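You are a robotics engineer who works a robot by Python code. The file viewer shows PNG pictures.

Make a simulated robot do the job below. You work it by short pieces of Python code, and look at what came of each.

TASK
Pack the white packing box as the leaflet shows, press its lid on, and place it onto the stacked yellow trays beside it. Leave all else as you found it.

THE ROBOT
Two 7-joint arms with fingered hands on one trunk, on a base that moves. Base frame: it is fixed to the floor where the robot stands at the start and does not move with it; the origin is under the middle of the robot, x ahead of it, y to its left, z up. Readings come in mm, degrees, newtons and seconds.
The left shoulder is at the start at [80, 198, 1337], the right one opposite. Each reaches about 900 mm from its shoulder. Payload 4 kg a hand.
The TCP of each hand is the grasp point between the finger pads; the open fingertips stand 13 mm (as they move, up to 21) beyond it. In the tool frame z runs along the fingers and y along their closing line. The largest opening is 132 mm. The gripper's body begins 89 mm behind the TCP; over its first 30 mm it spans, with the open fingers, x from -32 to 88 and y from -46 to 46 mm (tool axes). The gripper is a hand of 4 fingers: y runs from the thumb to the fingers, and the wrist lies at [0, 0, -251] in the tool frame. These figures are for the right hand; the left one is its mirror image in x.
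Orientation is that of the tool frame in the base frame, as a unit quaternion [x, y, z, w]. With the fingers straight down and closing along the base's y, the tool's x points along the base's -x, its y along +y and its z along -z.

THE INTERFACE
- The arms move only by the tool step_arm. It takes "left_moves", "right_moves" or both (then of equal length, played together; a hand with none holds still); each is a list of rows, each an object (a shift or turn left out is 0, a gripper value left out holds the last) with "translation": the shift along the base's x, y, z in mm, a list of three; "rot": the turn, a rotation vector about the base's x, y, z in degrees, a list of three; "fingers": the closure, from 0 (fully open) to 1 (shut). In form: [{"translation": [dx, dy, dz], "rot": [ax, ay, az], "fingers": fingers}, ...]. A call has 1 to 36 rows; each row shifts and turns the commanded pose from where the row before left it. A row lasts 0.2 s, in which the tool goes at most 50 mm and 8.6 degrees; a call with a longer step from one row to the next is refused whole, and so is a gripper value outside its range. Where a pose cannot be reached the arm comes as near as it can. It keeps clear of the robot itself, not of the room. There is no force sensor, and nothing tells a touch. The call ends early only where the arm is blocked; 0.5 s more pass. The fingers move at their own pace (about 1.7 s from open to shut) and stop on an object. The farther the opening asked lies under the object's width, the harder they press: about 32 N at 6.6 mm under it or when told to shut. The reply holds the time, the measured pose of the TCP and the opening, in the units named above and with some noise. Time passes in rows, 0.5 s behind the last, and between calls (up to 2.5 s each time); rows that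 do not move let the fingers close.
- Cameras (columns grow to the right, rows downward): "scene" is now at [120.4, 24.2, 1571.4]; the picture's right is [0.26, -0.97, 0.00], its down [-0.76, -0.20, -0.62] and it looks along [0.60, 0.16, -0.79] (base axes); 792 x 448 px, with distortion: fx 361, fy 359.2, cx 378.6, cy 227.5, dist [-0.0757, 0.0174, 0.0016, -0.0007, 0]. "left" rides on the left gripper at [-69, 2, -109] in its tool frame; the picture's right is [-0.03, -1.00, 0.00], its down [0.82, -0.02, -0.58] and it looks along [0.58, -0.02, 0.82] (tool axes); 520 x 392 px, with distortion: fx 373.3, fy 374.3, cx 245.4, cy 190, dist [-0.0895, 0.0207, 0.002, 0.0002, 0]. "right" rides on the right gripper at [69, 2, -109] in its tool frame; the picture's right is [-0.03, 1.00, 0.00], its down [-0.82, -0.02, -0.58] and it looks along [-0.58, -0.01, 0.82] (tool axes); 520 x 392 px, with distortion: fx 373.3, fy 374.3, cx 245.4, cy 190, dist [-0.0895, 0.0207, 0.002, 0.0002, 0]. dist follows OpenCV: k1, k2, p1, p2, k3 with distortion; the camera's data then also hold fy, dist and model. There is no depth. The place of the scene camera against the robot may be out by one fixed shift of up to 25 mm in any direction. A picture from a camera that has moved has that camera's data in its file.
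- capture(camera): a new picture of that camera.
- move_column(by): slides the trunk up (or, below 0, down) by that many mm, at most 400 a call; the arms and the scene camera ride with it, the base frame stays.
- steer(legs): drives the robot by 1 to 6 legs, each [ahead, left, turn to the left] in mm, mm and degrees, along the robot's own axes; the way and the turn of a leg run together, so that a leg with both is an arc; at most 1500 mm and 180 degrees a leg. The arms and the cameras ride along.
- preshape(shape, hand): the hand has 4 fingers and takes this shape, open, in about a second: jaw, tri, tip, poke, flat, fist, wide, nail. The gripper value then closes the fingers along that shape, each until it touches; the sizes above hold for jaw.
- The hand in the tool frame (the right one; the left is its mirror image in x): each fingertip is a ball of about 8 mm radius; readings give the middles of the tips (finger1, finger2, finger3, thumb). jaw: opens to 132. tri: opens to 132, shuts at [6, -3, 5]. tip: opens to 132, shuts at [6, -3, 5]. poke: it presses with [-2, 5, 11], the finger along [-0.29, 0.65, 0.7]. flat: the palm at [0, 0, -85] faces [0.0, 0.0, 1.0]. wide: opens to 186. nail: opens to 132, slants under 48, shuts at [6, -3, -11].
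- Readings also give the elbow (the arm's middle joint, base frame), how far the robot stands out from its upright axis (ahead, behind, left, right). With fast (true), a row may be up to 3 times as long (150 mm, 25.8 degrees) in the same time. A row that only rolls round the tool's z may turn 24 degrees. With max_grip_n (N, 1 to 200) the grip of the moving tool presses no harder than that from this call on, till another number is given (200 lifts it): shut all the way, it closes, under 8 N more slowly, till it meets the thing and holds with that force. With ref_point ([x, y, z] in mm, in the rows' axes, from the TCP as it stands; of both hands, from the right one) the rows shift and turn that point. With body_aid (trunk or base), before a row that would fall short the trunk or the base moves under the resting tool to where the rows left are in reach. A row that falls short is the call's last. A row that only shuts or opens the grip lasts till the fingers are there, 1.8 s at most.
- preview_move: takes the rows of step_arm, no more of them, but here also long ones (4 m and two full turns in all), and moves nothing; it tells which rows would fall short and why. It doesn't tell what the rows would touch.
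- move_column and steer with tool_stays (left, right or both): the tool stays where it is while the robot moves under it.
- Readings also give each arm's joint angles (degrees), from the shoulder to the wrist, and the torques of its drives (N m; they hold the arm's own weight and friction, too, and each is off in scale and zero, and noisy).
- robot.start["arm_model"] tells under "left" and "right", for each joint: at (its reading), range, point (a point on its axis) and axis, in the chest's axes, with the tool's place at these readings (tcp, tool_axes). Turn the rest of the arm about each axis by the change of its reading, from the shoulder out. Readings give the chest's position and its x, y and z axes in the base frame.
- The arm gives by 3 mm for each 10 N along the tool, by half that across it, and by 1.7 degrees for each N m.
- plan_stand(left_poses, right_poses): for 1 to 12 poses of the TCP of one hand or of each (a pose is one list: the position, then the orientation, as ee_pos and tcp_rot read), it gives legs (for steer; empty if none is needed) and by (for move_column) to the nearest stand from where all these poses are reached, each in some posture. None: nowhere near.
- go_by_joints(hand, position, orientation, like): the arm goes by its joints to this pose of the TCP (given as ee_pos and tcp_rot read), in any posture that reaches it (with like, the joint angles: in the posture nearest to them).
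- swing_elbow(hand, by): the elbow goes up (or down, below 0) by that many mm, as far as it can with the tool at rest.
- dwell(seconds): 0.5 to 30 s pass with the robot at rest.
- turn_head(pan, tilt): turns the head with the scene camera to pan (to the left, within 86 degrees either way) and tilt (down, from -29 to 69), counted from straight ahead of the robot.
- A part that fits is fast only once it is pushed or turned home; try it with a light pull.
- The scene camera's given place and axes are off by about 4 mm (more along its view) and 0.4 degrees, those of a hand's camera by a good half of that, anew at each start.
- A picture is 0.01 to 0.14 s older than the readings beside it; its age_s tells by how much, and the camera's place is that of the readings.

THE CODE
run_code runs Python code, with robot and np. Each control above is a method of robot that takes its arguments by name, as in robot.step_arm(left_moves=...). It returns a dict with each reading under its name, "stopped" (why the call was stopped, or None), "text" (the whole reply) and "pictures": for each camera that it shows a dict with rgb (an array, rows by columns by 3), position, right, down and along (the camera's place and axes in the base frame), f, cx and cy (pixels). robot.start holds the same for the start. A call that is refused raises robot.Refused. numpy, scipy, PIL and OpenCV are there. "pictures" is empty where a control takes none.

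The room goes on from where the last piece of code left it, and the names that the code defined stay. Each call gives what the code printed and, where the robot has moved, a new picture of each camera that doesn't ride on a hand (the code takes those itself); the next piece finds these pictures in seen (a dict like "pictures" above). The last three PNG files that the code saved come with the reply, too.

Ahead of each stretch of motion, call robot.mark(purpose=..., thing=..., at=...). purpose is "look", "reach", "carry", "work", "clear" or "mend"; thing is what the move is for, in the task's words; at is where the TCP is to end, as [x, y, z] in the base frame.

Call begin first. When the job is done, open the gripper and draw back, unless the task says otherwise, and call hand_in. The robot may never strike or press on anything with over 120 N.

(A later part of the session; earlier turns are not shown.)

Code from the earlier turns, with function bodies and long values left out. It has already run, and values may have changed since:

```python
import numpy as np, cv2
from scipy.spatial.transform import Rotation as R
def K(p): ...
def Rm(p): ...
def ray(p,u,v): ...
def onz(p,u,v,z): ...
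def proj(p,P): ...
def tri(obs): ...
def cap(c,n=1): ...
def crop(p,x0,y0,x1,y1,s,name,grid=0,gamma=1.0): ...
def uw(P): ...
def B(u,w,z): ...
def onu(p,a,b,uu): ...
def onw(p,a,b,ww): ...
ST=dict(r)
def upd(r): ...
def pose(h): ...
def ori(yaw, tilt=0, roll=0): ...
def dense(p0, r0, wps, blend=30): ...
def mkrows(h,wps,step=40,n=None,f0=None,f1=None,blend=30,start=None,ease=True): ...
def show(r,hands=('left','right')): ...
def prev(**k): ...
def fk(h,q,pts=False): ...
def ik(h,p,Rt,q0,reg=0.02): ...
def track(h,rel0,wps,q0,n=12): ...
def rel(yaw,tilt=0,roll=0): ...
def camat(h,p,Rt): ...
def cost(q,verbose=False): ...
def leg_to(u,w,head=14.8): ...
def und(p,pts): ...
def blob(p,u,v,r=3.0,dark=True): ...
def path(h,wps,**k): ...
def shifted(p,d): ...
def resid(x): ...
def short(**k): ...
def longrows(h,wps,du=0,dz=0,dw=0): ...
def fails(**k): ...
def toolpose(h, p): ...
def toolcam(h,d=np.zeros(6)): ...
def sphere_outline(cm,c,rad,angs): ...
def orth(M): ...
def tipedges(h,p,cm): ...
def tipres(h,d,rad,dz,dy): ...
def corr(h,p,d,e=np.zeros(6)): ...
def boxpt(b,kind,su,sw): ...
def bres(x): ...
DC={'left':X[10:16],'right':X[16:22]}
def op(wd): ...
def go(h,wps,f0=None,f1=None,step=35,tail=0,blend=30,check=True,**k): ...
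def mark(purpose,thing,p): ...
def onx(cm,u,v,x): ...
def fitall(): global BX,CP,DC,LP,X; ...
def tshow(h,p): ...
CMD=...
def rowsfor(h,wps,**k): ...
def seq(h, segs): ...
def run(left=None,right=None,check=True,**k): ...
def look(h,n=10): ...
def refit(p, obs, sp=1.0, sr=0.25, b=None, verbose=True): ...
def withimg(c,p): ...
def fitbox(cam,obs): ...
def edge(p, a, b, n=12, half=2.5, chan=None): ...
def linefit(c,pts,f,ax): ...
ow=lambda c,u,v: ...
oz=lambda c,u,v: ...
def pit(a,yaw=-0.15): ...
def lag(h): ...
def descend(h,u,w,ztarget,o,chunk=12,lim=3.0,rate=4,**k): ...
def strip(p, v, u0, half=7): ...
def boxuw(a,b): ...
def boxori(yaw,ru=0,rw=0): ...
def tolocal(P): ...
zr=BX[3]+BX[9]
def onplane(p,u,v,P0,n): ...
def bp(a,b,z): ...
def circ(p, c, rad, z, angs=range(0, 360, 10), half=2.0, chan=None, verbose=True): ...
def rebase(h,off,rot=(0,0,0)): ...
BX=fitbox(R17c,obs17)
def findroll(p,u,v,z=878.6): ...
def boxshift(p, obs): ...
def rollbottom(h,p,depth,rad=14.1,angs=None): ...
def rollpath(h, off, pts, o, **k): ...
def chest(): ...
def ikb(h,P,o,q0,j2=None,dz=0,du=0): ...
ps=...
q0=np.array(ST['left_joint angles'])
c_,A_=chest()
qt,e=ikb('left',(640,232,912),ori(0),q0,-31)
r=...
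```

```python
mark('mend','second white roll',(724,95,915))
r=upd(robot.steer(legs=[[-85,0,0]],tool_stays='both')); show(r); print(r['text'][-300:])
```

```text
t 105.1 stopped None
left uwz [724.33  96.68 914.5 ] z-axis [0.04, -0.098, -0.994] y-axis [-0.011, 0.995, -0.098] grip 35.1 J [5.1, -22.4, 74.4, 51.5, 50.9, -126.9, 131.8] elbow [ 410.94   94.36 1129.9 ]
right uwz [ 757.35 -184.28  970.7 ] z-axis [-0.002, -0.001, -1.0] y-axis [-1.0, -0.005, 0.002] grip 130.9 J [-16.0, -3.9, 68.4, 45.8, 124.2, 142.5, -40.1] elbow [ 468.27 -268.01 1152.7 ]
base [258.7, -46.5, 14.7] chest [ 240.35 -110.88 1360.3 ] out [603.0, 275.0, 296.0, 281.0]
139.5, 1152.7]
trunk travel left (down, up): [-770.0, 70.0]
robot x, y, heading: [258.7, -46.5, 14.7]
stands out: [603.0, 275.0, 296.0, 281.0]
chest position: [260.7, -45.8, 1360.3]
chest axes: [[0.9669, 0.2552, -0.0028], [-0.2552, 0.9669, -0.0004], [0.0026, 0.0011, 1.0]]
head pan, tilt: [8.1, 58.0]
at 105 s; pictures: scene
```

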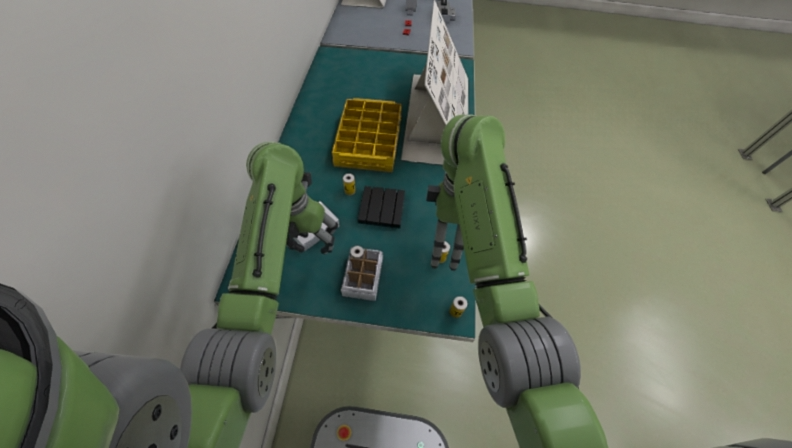

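```python
def resync(h):
    p=cap(h,1); tp,M=toolpose(h,p); mp,mq=pose(h); q=R.from_matrix(M)
    CMD[h]=((tp+mp)/2,R.from_rotvec((q*mq.inv()).as_rotvec()/2)*mq)
resync('left'); resync('right')
mark('reach','second white roll',(636,234,877))
r=run(left=seq('left',[dict(wps=[((670,200,918),ori(0)),((637,233.5,903),ori(0))],step=30,f1=op(36),blend=40)]))
if r and not r['stopped']:
    L20=look('left',10); crop(L20,0,0,520,392,2,'a.png',50,0.9)
    c=findroll(L20,*proj(L20,B(635.6,234,878.6))[0]); print(c)
```

```text
t 107.3 rows 8 stopped None
left cmd [637.  233.5 903. ] meas-cmd [1.32 1.95 1.5 ] rot [-0.13 -0.1   0.02] grip 35.1 J [25.1, -34.3, 76.3, 60.3, 45.7, -127.9, 110.7]
   tips [[-17.9, 25.7, 4.5], [17.7, 25.7, 5.9], [17.9, -26.2, 5.8], [-19.4, -26.9, 5.9]] torq [-1.45, 7.4, 11.15, 8.06, 0.03, -0.09, 0.07]
left cam-cmd [ 0.15 -0.55  1.32] [-0.1  -0.07  0.03]
circle [636.54 234.31   6.58] rms 0.04 n 36
circle [636.77 234.24  13.89] rms 0.33 n 36
[636.65 234.28]
at 107 s; pictures: scene, a.png
```

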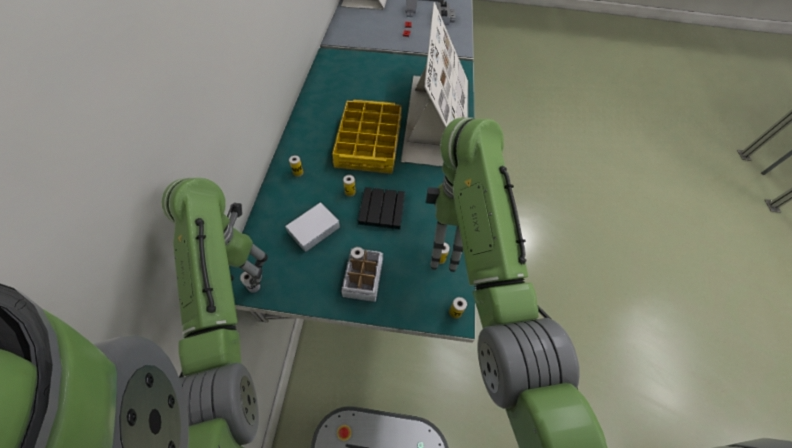

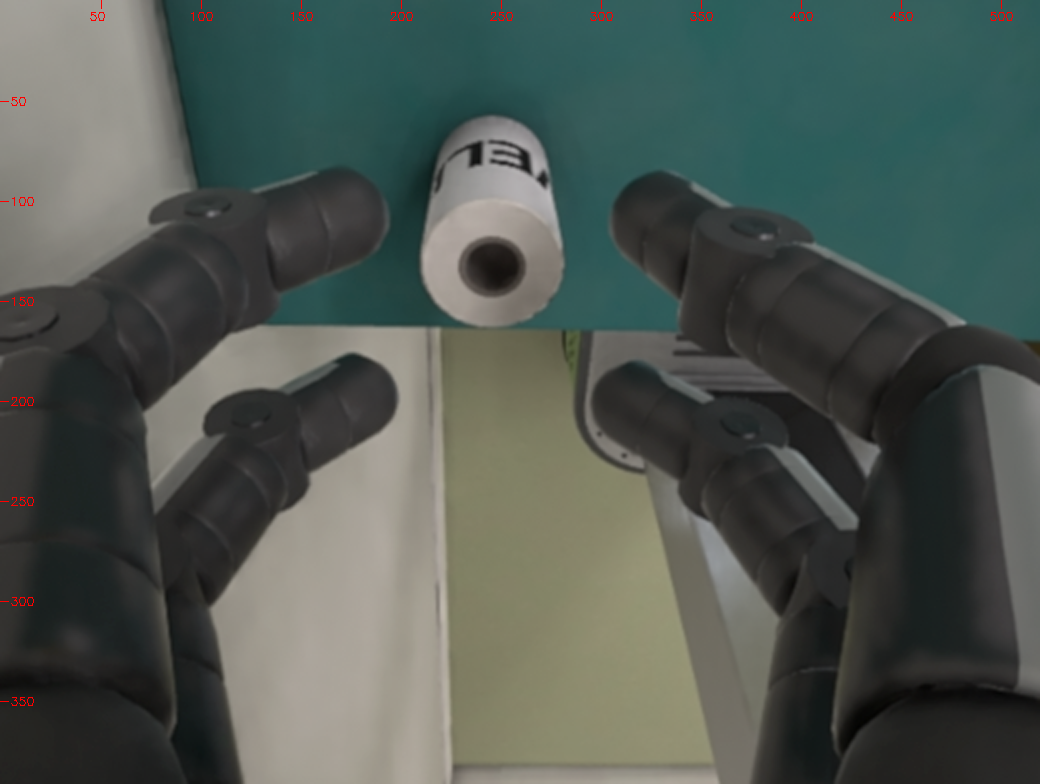

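```python
R20=look('right',12); R20c=corr('right',R20['raw'],DC['right'])
g=(c[0],c[1]+0.6,876.3); mark('reach','second white roll',g)
r=run(left=seq('left',[dict(wps=[(g,ori(0))],step=9,f1=op(26)),[{'fingers':1.0}]]))
L21=look('left',8); rb=rollbottom('left',L21,55.4)
BX[0]-=1.5; BX[1]-=0.8
hv=bp(-35.5,-18,936)
mark('carry','second white roll',bp(-33,-16.5,890))
r=run(left=seq('left',[dict(wps=[((g[0]+4,g[1]-4,930),ori(0)),((hv[0]+2,hv[1]+40,944),boxori(0)),(hv,boxori(0))],step=32,blend=22)]))
L22=look('left',12); R22=look('right',12); crop(L22,110,0,380,260,5,'a.png',10,1); crop(R22,230,180,410,360,7,'b.png',10,1)
```

```text
right cam-cmd [-1.32  0.38  1.38] [ 0.06 -0.05 -0.01]
t 110.1 rows 6 stopped None
left cmd [636.65 234.88 876.3 ] meas-cmd [ 1.03 -0.29  2.1 ] rot [-0.13 -0.1   0.02] grip 1.6 J [25.1, -32.9, 71.9, 60.0, 42.5, -122.7, 107.5]
   tips [[-17.3, 8.3, 5.0], [17.8, 5.5, 3.1], [18.4, -5.7, 4.1], [-20.5, -4.0, 3.7]] torq [-0.82, 8.37, 10.71, 8.15, 0.11, 0.02, -0.01]
left cam-cmd [-0.74  1.23  0.01] [-0.08 -0.08  0.03]
bottom in tool [-0.04  0.1 ] res [ 0.  -0.   0.  -0.1 -0.  -0.  -0.   0.   0.1  0.   0.   0.1 -0.  -0.
 -0.  -0.1 -0.   0.   0. ]
t 111.8 rows 13 stopped stopped in row 7 (left hand): the arm was blocked (arm near the robot's body); the commanded pose is now the measured one
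left cmd [663.57 -33.21 936.  ] meas-cmd [-16.64 206.09  -2.5 ] rot [ 0.21 -0.14 -0.4 ] grip 1.4 J [14.6, -41.3, 86.3, 59.5, 47.5, -131.2, 123.2]
   tips [[-17.3, 8.3, 5.0], [17.8, 5.5, 3.1], [18.4, -5.7, 4.1], [-20.5, -4.0, 3.7]] torq [-0.68, 7.18, 10.95, 8.09, 0.26, -0.06, -0.02]
left cam-cmd [-16.94 207.06  -0.35] [ 0.29 -0.04 -0.37]
right cam-cmd [-1.42  0.69  1.46] [ 0.04 -0.06 -0.01]
at 112 s; pictures: scene, a.png, b.png
```

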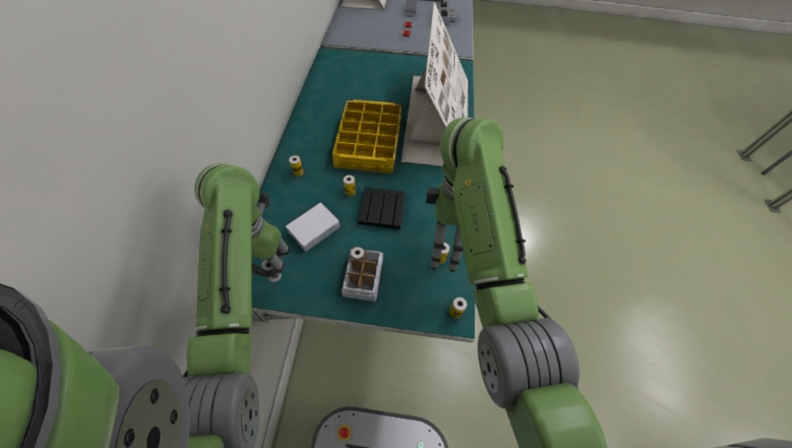

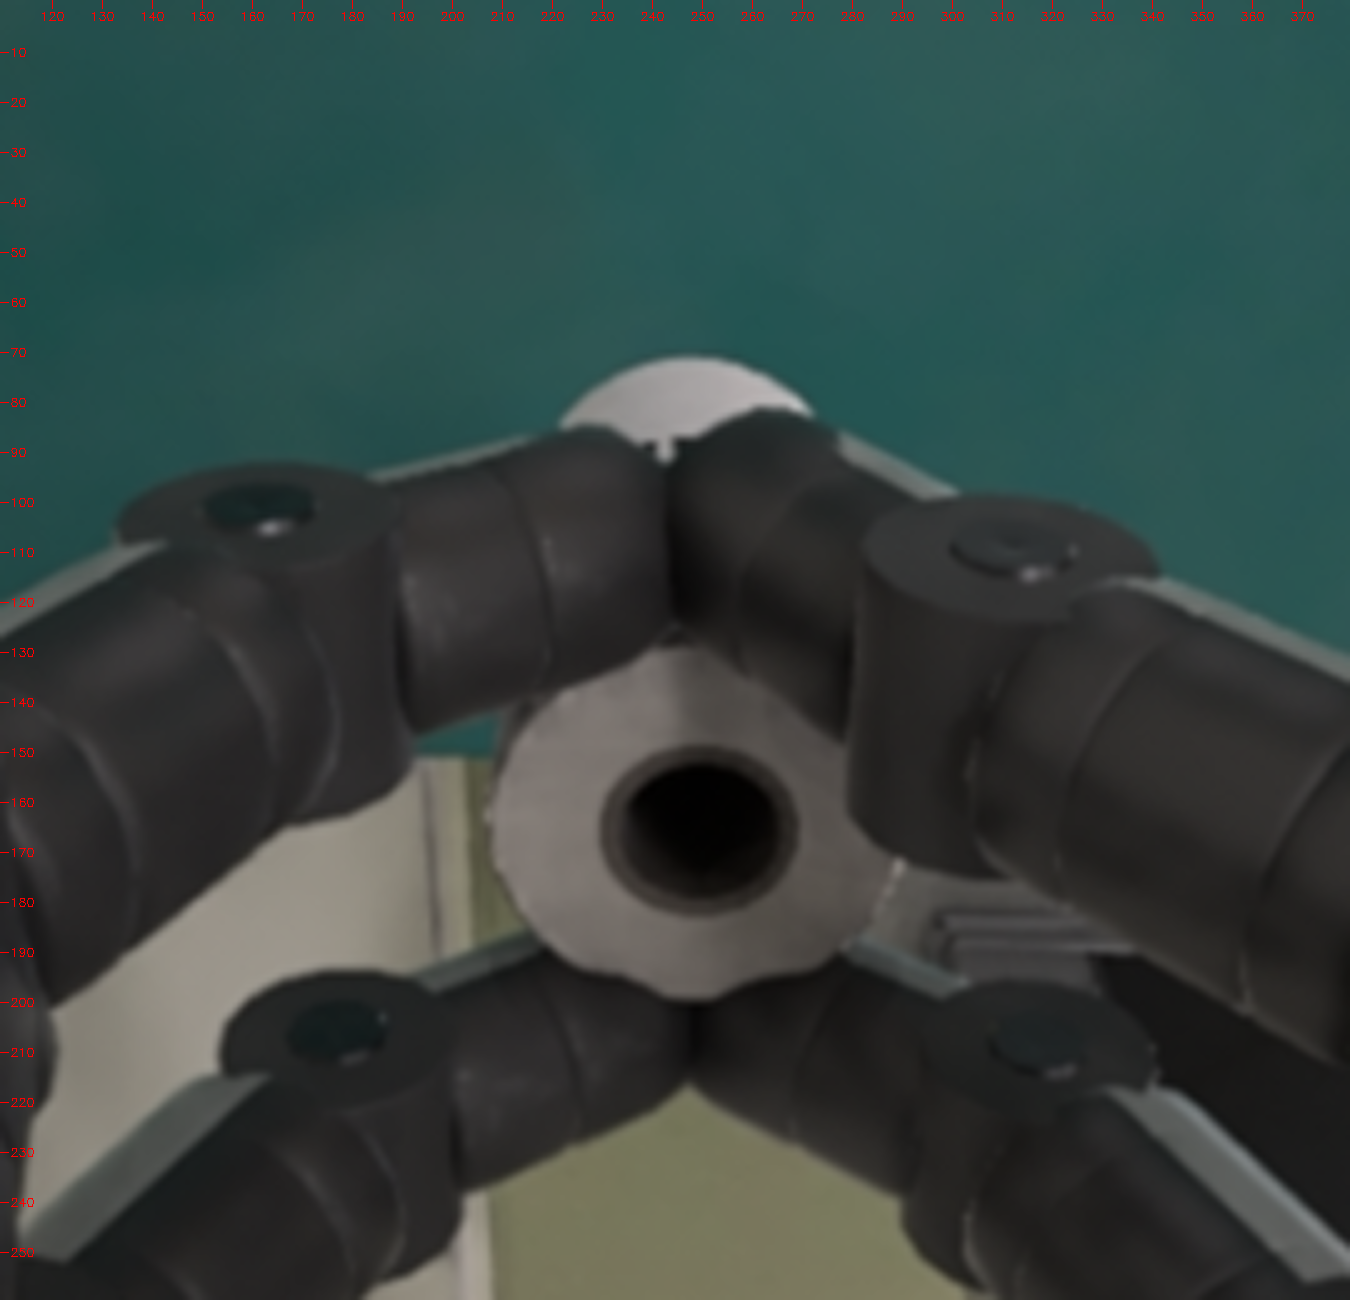

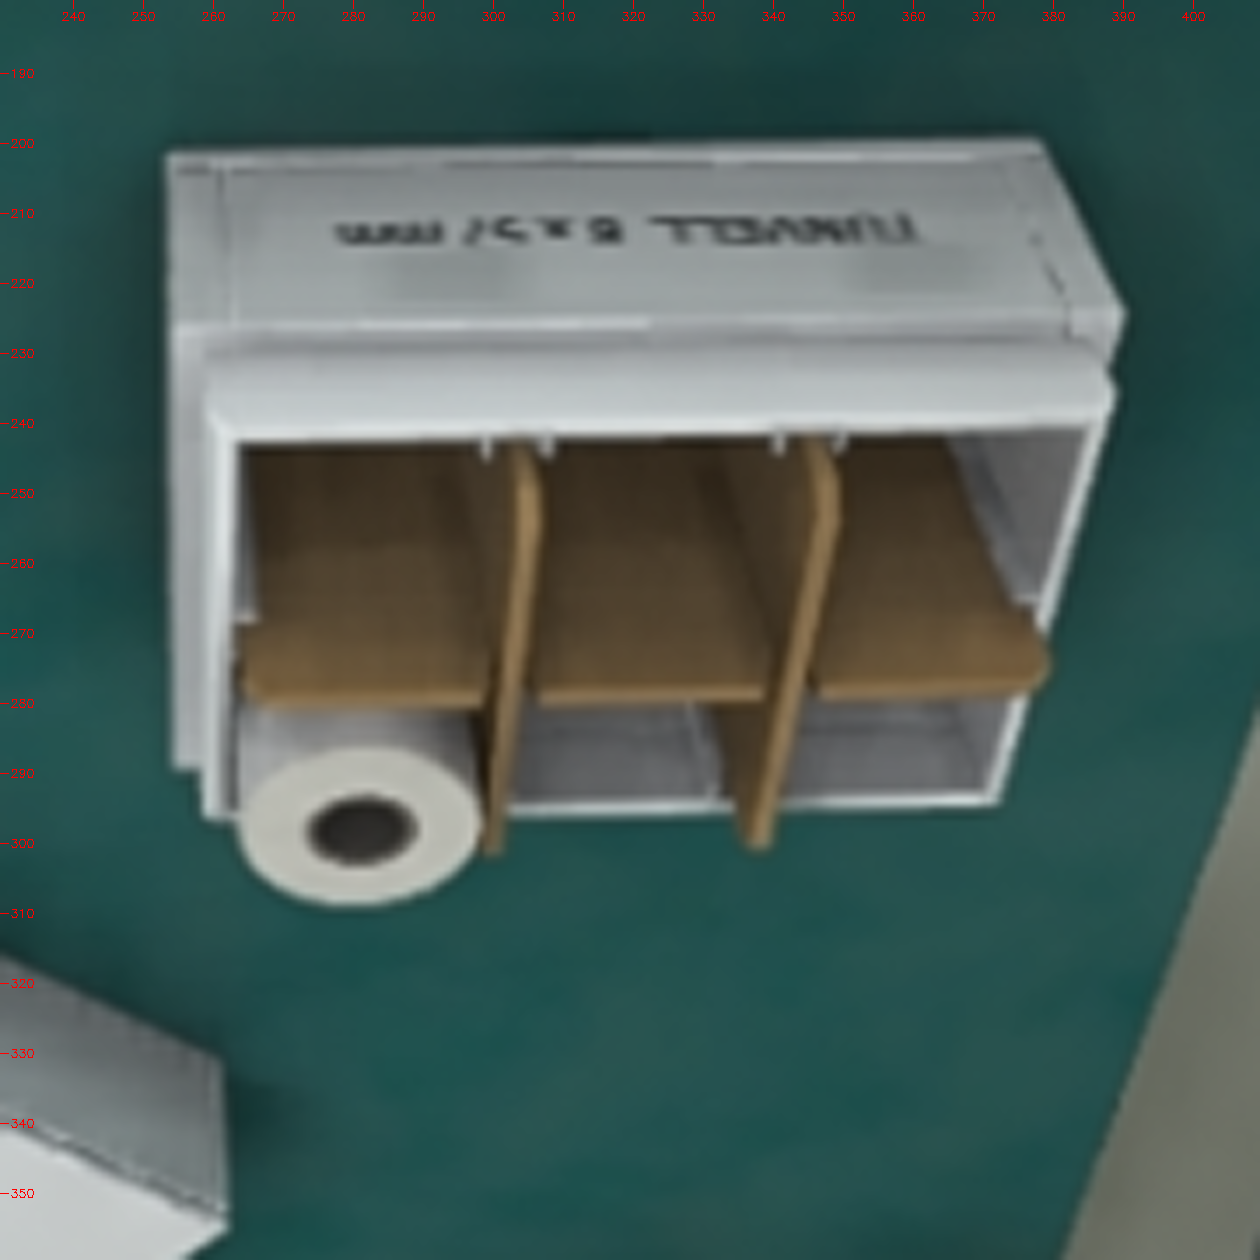

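```python
R22c=corr('right',R22['raw'],DC['right'])
BX=fitbox(R22c,[('f',1,-1,253.2,201.2),('f',-1,-1,378.3,199),('s',1,-1,253.7,225.3),('s',-1,-1,390.5,223.5),('r',1,-1,263.5,242.7),('r',-1,-1,384.7,240.5),('r',-1,1,370,292.8),('s',1,1,254.2,289.3)])
resync('left'); hv=bp(-35.5,-19,936)
r=run(left=seq('left',[dict(wps=[((690,150,940),ori(0)),((692,60,944),ori(0)),(hv,boxori(0))],step=30,blend=40)]))
if r and not r['stopped']:
    L22=look('left',12); R22=look('right',12); crop(L22,110,0,380,260,5,'a.png',10,1); crop(R22,230,180,410,360,7,'b.png',10,1)
```

```text
box [699.14 -15.36  -0.37] res [ 0.2 -0.3  0.   0.2  0.5  0.2 -0.6 -0.1 -0.5  0.1  0.1  0.2  0.2 -0.1
  0.2 -0.4]
t 114.2 rows 10 stopped None
left cmd [663.52 -34.13 936.  ] meas-cmd [ 0.9  -1.99 -0.8 ] rot [ 0.1  -0.13  0.04] grip 1.4 J [-19.3, -36.4, 91.3, 46.9, 45.0, -127.0, 154.0]
   tips [[-17.3, 8.3, 5.0], [17.8, 5.5, 3.1], [18.4, -5.7, 4.1], [-20.5, -4.0, 3.7]] torq [-0.54, 8.59, 11.76, 7.8, 0.18, 0.02, 0.05]
left cam-cmd [ 0.47 -1.58  0.91] [-0.11 -0.08 -0.06]
right cam-cmd [-1.76  0.49  1.34] [ 0.19 -0.1  -0.11]
at 114 s; pictures: scene, a.png, b.png
```

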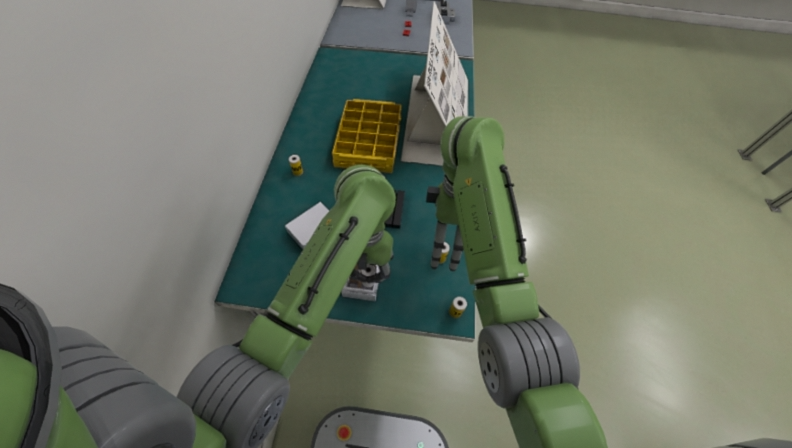

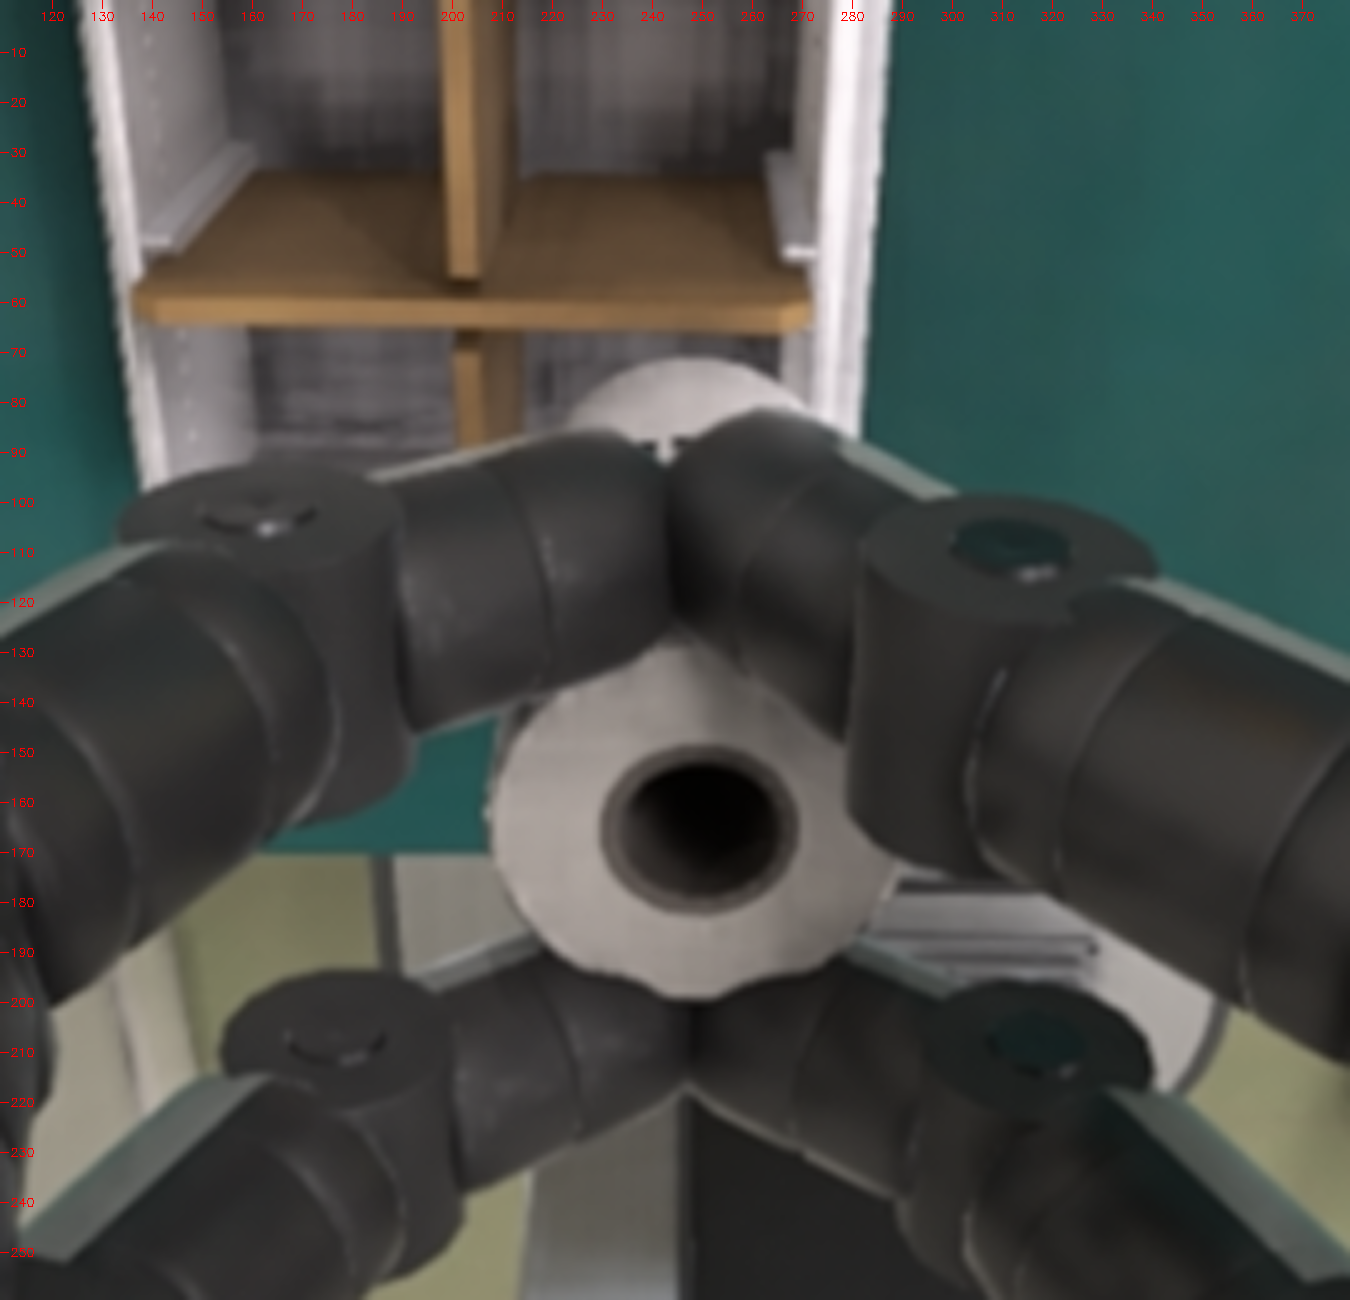

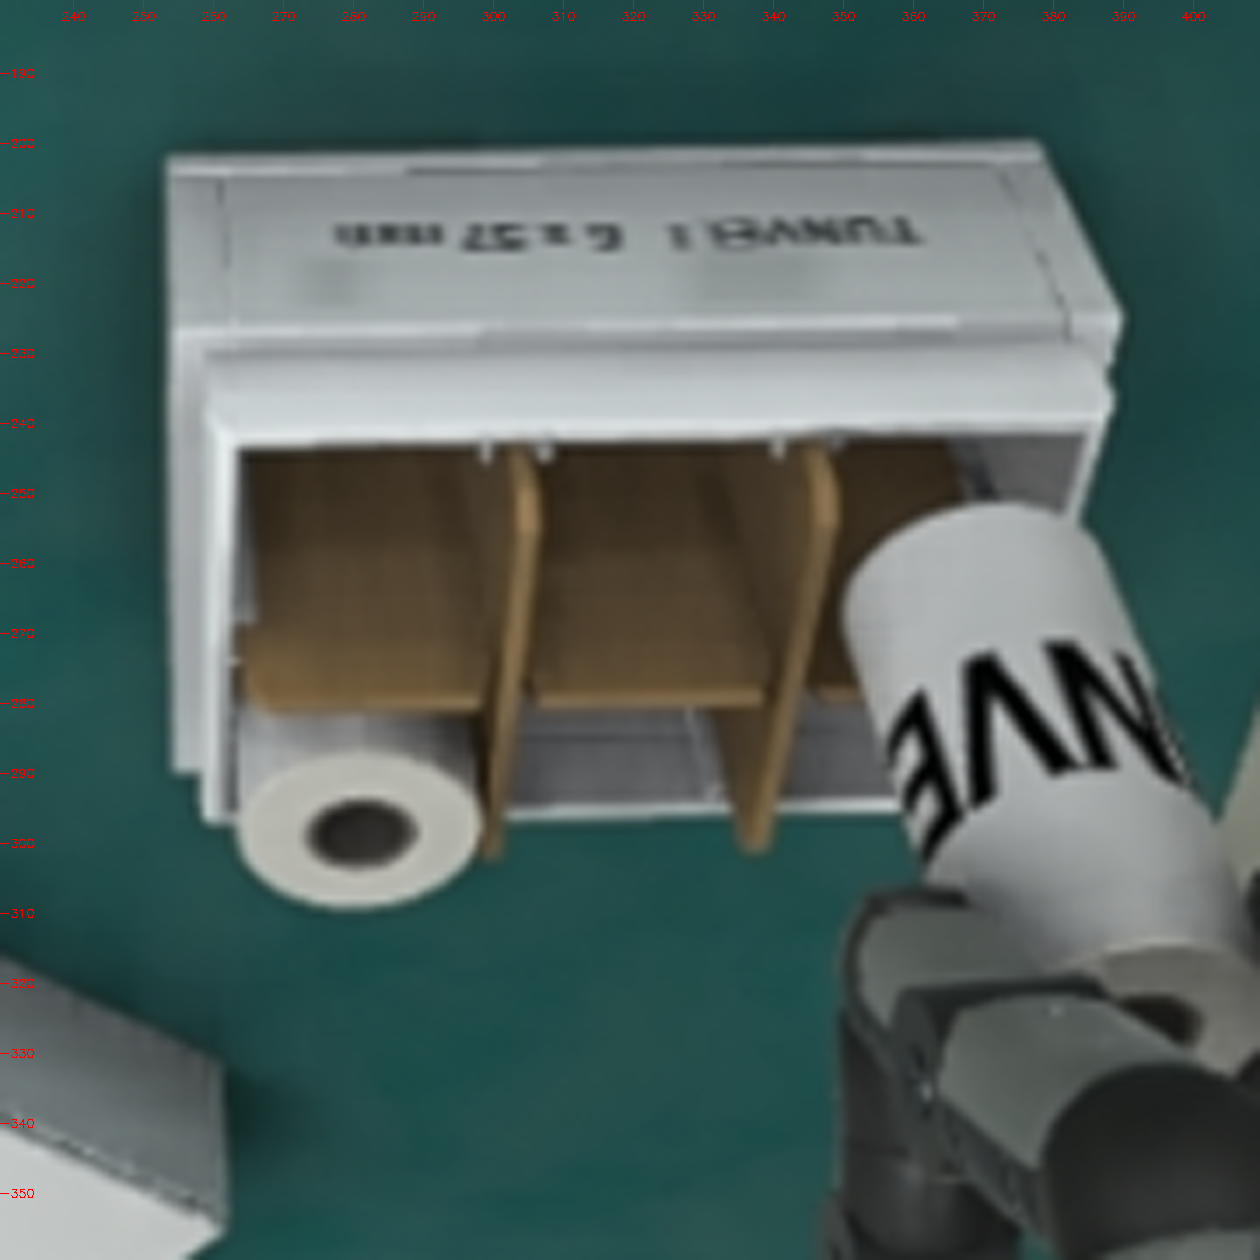

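```python
print('cross',tolocal(onz(L22,202.6,61.8,876.2)),'ends',tolocal(onz(L22,140.5,60.8,876.2)),tolocal(onz(L22,266,62.8,876.2)),'wall',tolocal(onz(L22,273.3,30,zr)),tolocal(onz(L22,136,30,zr)))
rb=rollbottom('left',L22,55.4); cp,cq=CMD['left']; print('bottom (cmd frame)',tolocal(cp+cq.apply(rb)))
R22d=refit(R22,[('f',1,-1,253.3,201.6),('f',-1,-1,378.1,199.2),('s',1,-1,253.7,225.8),('s',-1,-1,390,223.8),('r',1,-1,263.5,243.4),('r',-1,-1,384.5,241.2),('s',1,1,254.2,289.6)],sp=2)
for z in (880,881.5,883):
    x=circ(R22d,boxuw(-35,-20),14.1,z,angs=range(-170,-10,8),half=2,verbose=False); print(z,tolocal(B(x[0],x[1],z)),x[2])
```

```text
cross [-18.81   1.29 876.2 ] ends [-18.7   29.11 876.2 ] [-18.61 -26.97 876.2 ] wall [ -6.45 -30.08 866.45] [ -7.49  32.13 866.45]
bottom in tool [-0.21 -0.21] res [-0.1 -0.1  0.   0.   0.1  0.1 -0.   0.   0.  -0.  -0.  -0.   0.  -0.
  0.  -0.   0.   0.  -0. ]
bottom (cmd frame) [-35.29 -19.21 880.6 ]
refit [-0.83  0.52  0.8 ] [0.04 0.12 0.02] res px [-0.1 -0.2  0.1  0.3  0.4  0.3 -0.2 -0.  -0.6 -0.   0.2 -0.1  0.  -0.1]
880 [-33.62 -19.05 880.  ] 14.780777377404501
881.5 [-32.92 -20.66 881.5 ] 14.668614042298794
883 [-32.2  -22.26 883.  ] 14.554167966029958
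at 114 s; pictures: none, as the robot has not moved
```

```python
def corner_drop(h,off,sa,sb,o,zrel=835.5,name='roll'):
    r=run(**{h:seq(h,[rollpath(h,off,[(35*sa,18.6*sb,879),(34.9*sa,18.4*sb,871)],o,n=3,ease=False,blend=1),rollpath(h,off,[(31.3*sa,14.9*sb,870)],o,n=2),rollpath(h,off,[(31.1*sa,14.7*sb,860)],o,n=3,ease=False)])})
    if r is None or r['stopped'] or lag(h)>3.2: print('HALT'); return False
    r=run(**{h:seq(h,[rollpath(h,off,[(31.7*sa,15.3*sb,zrel)],o,n=5)])})
    if r is None or r['stopped'] or lag(h)>3.5: print('HALT'); return False
    mark('clear',name,uw(CMD[h][0])+[0,0,25])
    run(**{h:[{'fingers':op(8)},{'fingers':op(14)},{'fingers':op(22)}]}); return True
ok=corner_drop('left',(2.5,-1.3,-54.8),-1,-1,boxori(0),name='second white roll')
L23=look('left',8); R23=look('right',8); crop(L23,110,0,380,260,3,'a.png',20,1); crop(R23,230,180,410,360,5,'b.png',10,1)
```

```text
t 116.1 rows 8 stopped None
left cmd [665.45 -28.55 914.8 ] meas-cmd [ 0.88 -0.74  1.3 ] rot [-0.13 -0.1  -0.07] grip 1.5 J [-18.2, -35.7, 88.0, 47.2, 43.0, -123.4, 150.7]
   tips [[-17.3, 8.3, 5.0], [17.8, 5.5, 3.1], [18.4, -5.7, 4.1], [-20.5, -4.0, 3.7]] torq [-0.75, 7.76, 11.37, 8.05, 0.01, -0.08, 0.0]
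t 117.4 rows 5 stopped None
left cmd [664.85 -29.14 890.3 ] meas-cmd [-1.01 -1.34 -0.4 ] rot [-0.11  0.02 -0.07] grip 1.5 J [-18.5, -34.5, 84.0, 47.0, 40.3, -118.9, 148.4]
   tips [[-17.3, 8.3, 5.0], [17.8, 5.5, 3.1], [18.4, -5.7, 4.1], [-20.5, -4.0, 3.7]] torq [-1.39, 7.69, 11.62, 8.51, 0.07, 0.05, -0.01]
t 119.0 rows 3 stopped None
left cmd [664.85 -29.14 890.3 ] meas-cmd [-1.04 -1.44 -0.1 ] rot [-0.02 -0.11 -0.07] grip 20.1 J [-18.5, -34.5, 84.1, 47.1, 40.3, -118.9, 148.4]
   tips [[-18.0, 18.7, 5.1], [17.1, 19.6, 6.7], [18.1, -19.0, 5.3], [-17.7, -18.9, 5.9]] torq [-0.81, 8.36, 11.05, 8.02, 0.12, -0.03, 0.04]
left cam-cmd [-1.04 -1.26  0.06] [-0.16  0.05 -0.11]
right cam-cmd [-1.86  0.52  1.34] [ 0.19 -0.1  -0.11]
at 119 s; pictures: scene, a.png, b.png
```

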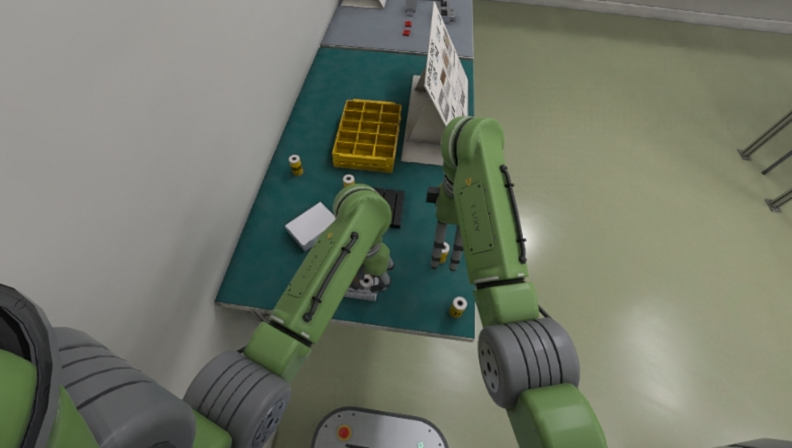

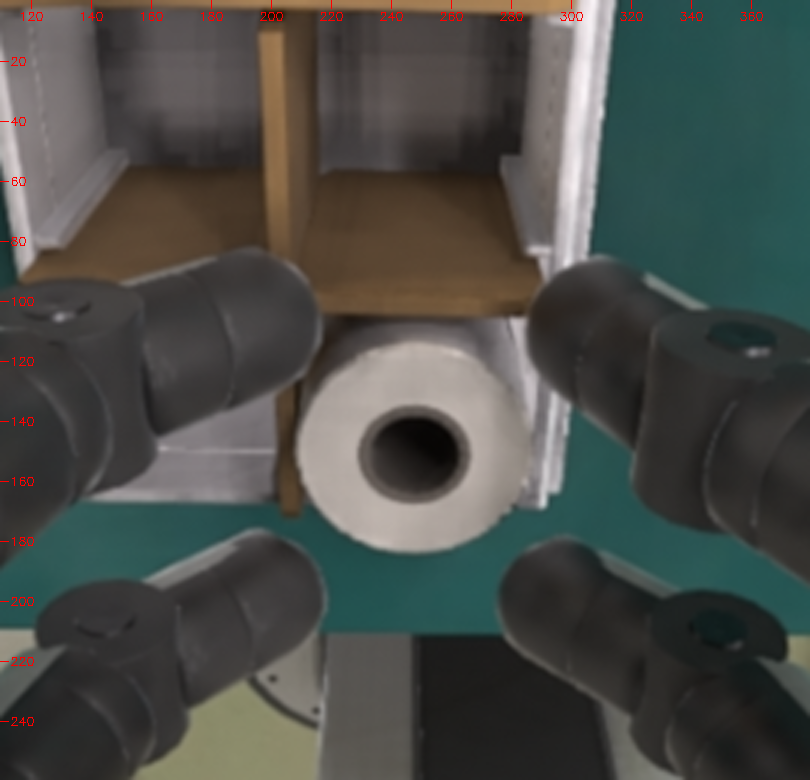

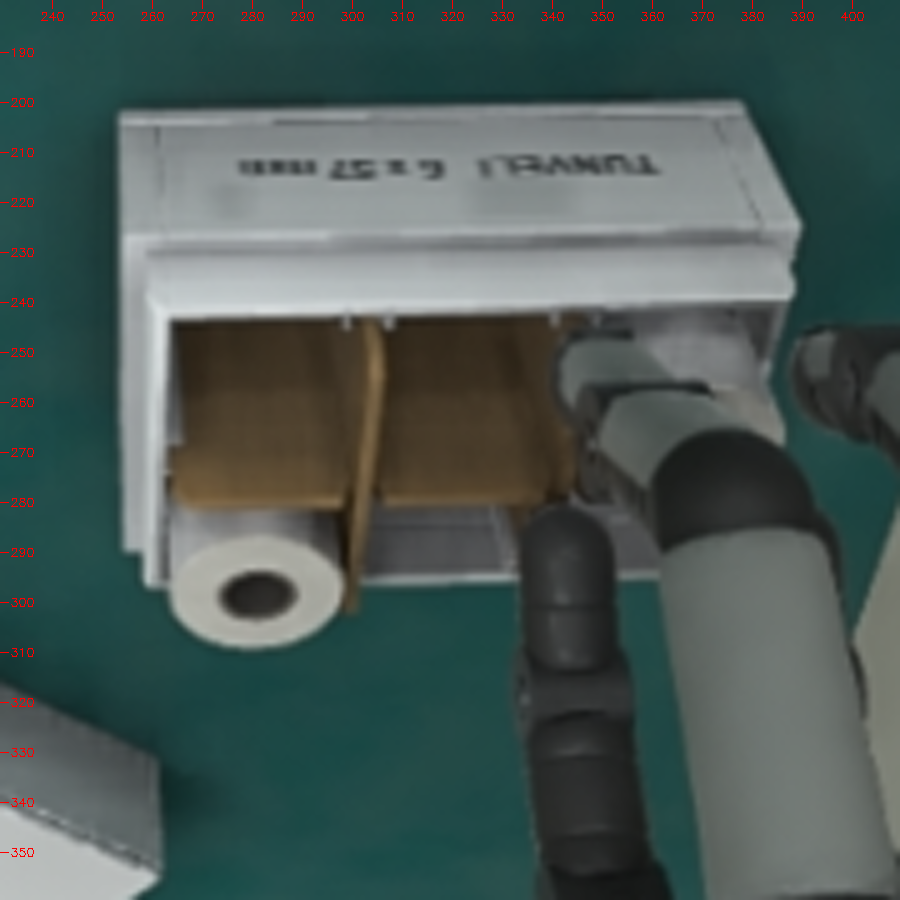

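```python
rebase('right',(-0.8,0.3,0.7),(0.1,-0.05,-0.05))
mark('reach','yellow roll',(775.4,-192.3,877))
lr=seq('left',[dict(wps=[(tuple(uw(CMD['left'][0])+[0,0,32]),ori(0)),((835,72,945),ori(5))],n=10,f0=op(22),f1=0.0,blend=20)])
rr=seq('right',[dict(wps=[((775.4,-192.3,903),ori(90))],n=10,f0=0.1,f1=op(38))])
r=run(left=lr,right=rr)
R24=look('right',10); L24=look('left',12); crop(R24,0,0,520,392,2,'a.png',50,0.9); crop(L24,240,160,440,340,6,'b.png',10,1)
c=findroll(R24,*proj(R24,B(775.4,-192.3,878.6))[0]); print(c)
```

```text
t 121.6 rows 10 stopped None
left cmd [835.  72. 945.] meas-cmd [ 1.88 -1.85  0.7 ] rot [ 0.22 -0.13  0.12] grip 131.6 J [-1.7, 12.4, 61.8, 23.5, 41.0, -120.6, 138.1]
   tips [[-17.7, 73.8, 5.2], [17.5, 74.6, 6.4], [17.5, -73.8, 4.9], [-18.4, -74.1, 5.5]] torq [-1.5, 16.41, 12.28, 7.96, 0.06, 0.08, 0.01]
right cmd [ 775.4 -192.3  903. ] meas-cmd [-0.64 -1.64  0.8 ] rot [-0.07  0.09  0.31] grip 37.3 J [-14.3, 1.3, 54.4, 45.1, 135.8, 125.6, -30.2]
   tips [[18.3, 26.8, 5.8], [-17.6, 26.3, 4.1], [-18.3, -25.6, 5.6], [18.9, -26.7, 5.7]] torq [0.54, 19.29, 13.93, 5.69, -0.04, -0.05, 0.16]
right cam-cmd [-0.56 -0.94  0.42] [0.02 0.05 0.2 ]
left cam-cmd [-1.34 -1.35  0.31] [0.18 0.03 0.09]
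circle [ 776.05 -191.32    6.62] rms 0.04 n 36
circle [ 776.08 -191.92   14.13] rms 0.19 n 36
[ 776.06 -191.62]
at 122 s; pictures: scene, a.png, b.png
```

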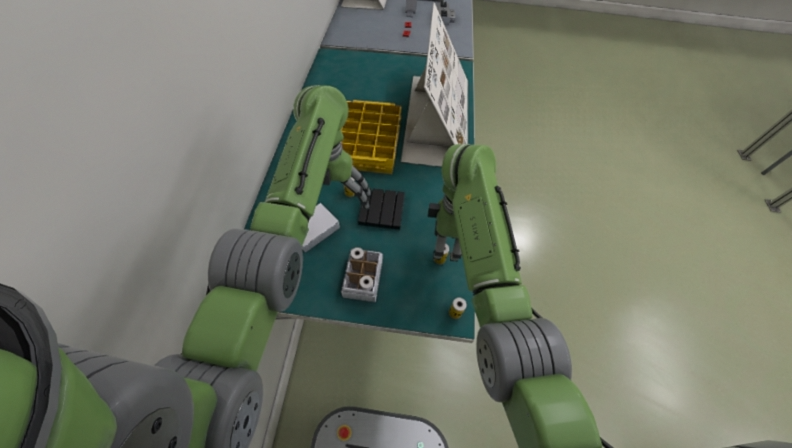

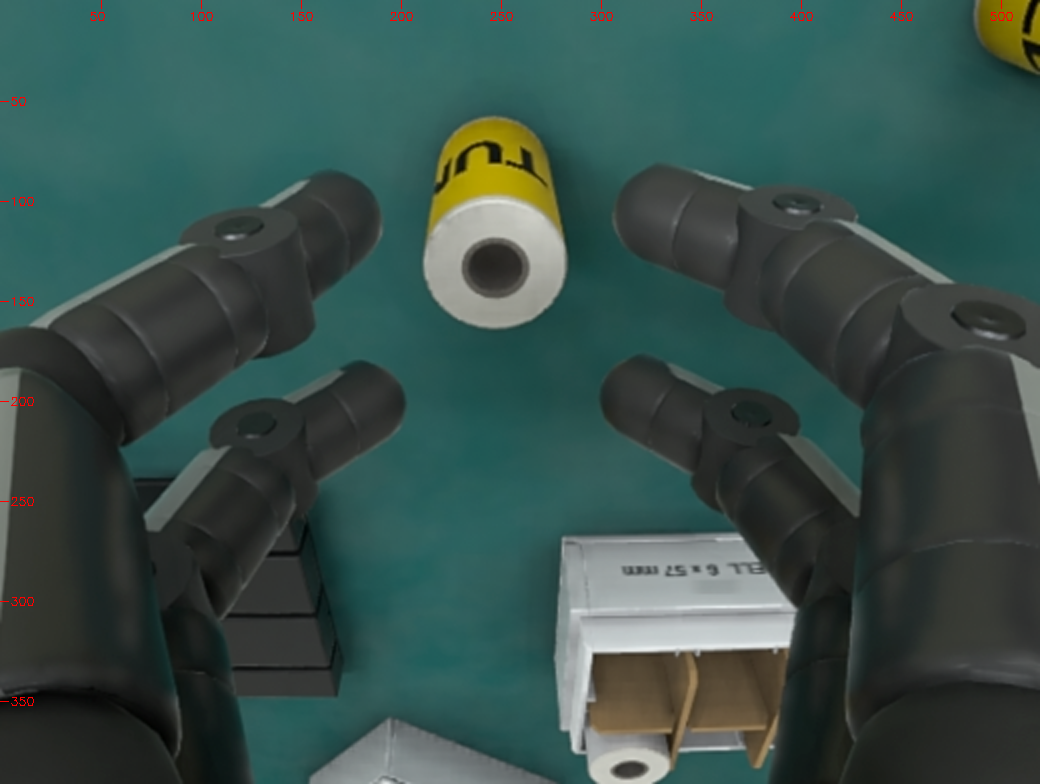

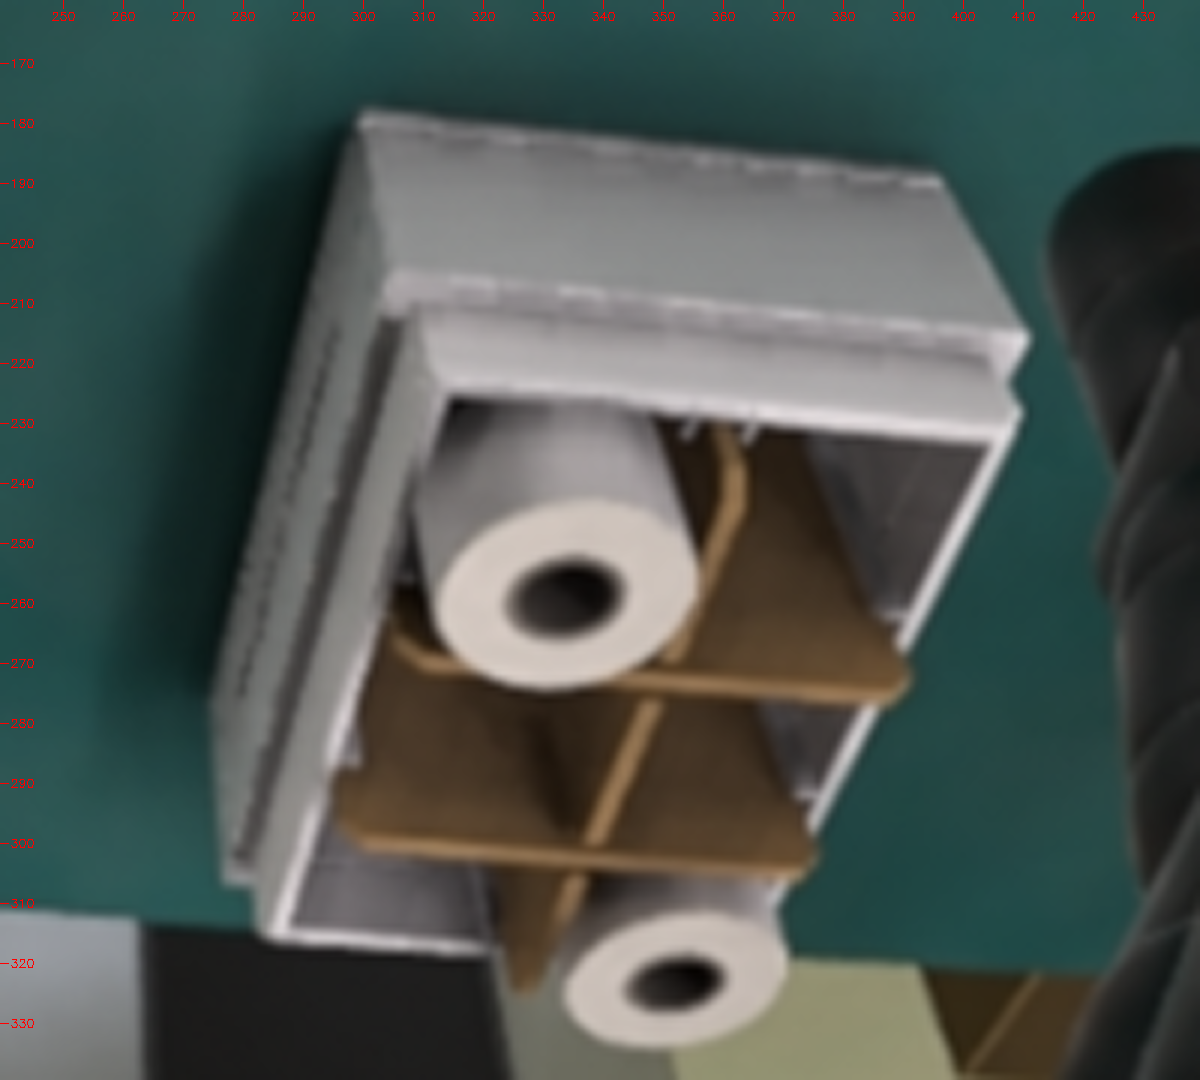

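```python
g=(c[0]+0.4,c[1],876.3); mark('reach','yellow roll',g)
r=run(right=seq('right',[dict(wps=[(g,ori(90))],step=9,f1=op(26)),[{'fingers':1.0}]]),max_grip_n=12)
R25=look('right',8); rb=rollbottom('right',R25,55.2)
hv=bp(0,18.5,935.5)
mark('carry','yellow roll',bp(0,16.5,894))
r=run(right=seq('right',[dict(wps=[((g[0]-3,g[1]+4,935),ori(90)),((hv[0]+4,hv[1]-14,950),boxori(90)),(hv,boxori(90))],step=32,blend=18)]))
if r and not r['stopped']:
    R26=look('right',12); L26=look('left',12); crop(R26,120,0,390,260,5,'a.png',10,1); crop(L26,260,190,440,392,6,'b.png',10,1)
```

```text
t 124.2 rows 6 stopped None
right cmd [ 776.46 -191.62  876.3 ] meas-cmd [ 0.12 -0.12 -0.1 ] rot [-0.07  0.09  0.31] grip 2.1 J [-14.5, 2.8, 49.4, 45.2, 139.0, 120.2, -26.8]
   tips [[18.2, 9.3, 4.6], [-18.0, 9.1, 4.3], [-18.3, -7.2, 4.1], [19.2, -6.1, 4.9]] torq [1.18, 19.4, 13.69, 5.44, -0.01, -0.14, 0.18]
right cam-cmd [-0.96 -1.72 -0.57] [0.03 0.07 0.27]
bottom in tool [-0.67  1.03] res [ 0.1  0.   0.   0.  -0.1 -0.1 -0.  -0.2  0.   0.1  0.   0.1 -0.1  0.
 -0.1 -0.   0.   0.   0.1]
NOT MOVED right hand would fall short: row 11 (row 11: the arm would meet the other arm; short by 8.0 mm and 0.0 degrees; the last pose is in reach with the trunk moved by -200.0 m
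at 124 s; pictures: scene
```

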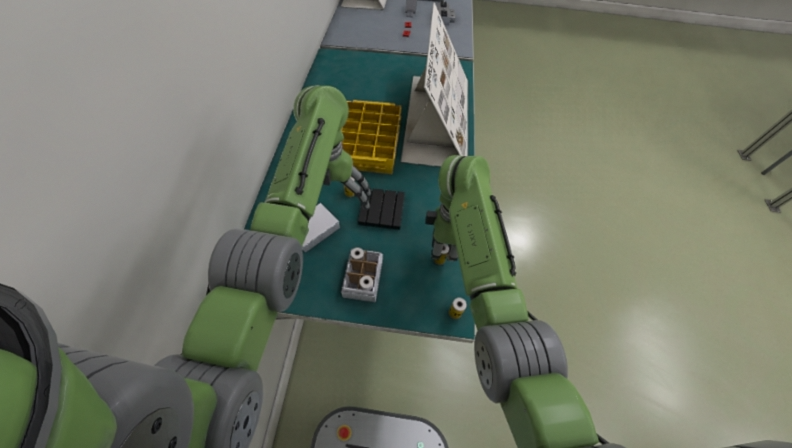

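```python
lr=seq('left',[dict(wps=[((840,150,945),ori(20))],n=6)])
rr=seq('right',[dict(wps=[((g[0]-3,g[1]+4,935),ori(90)),((hv[0]+4,hv[1]-14,950),boxori(90)),(hv,boxori(90))],step=32,blend=18)])
r=run(left=lr,right=rr)
if r and not r['stopped']:
    R26=look('right',12); L26=look('left',12); crop(R26,120,0,390,260,5,'a.png',10,1); crop(L26,260,190,440,392,6,'b.png',10,1)
```

```text
t 127.7 rows 11 stopped None
left cmd [840. 150. 945.] meas-cmd [ 0.36 -1.33 -0.9 ] rot [ 0.12 -0.11 -0.14] grip 132.0 J [6.9, 15.2, 60.8, 20.4, 40.0, -118.6, 143.1]
   tips [[-17.7, 73.8, 5.2], [17.5, 74.6, 6.4], [17.5, -73.8, 4.9], [-18.4, -74.1, 5.5]] torq [-1.25, 16.88, 12.18, 8.04, 0.23, -0.08, 0.06]
right cmd [699.25   3.14 935.5 ] meas-cmd [-0.39 -0.89  0.  ] rot [-0.09 -0.07  0.2 ] grip 1.0 J [-39.4, 8.0, 50.6, 46.4, 131.2, 132.5, -9.0]
   tips [[17.5, 6.6, 4.6], [-18.1, 4.9, 2.9], [-18.1, -5.9, 4.1], [20.0, -4.0, 4.2]] torq [0.76, 20.89, 14.26, 5.59, -0.07, 0.0, 0.16]
right cam-cmd [-0.54 -1.2  -1.29] [-0.16 -0.07  0.11]
left cam-cmd [-0.37 -1.25 -0.69] [ 0.16 -0.02 -0.11]
at 128 s; pictures: scene, a.png, b.png
```

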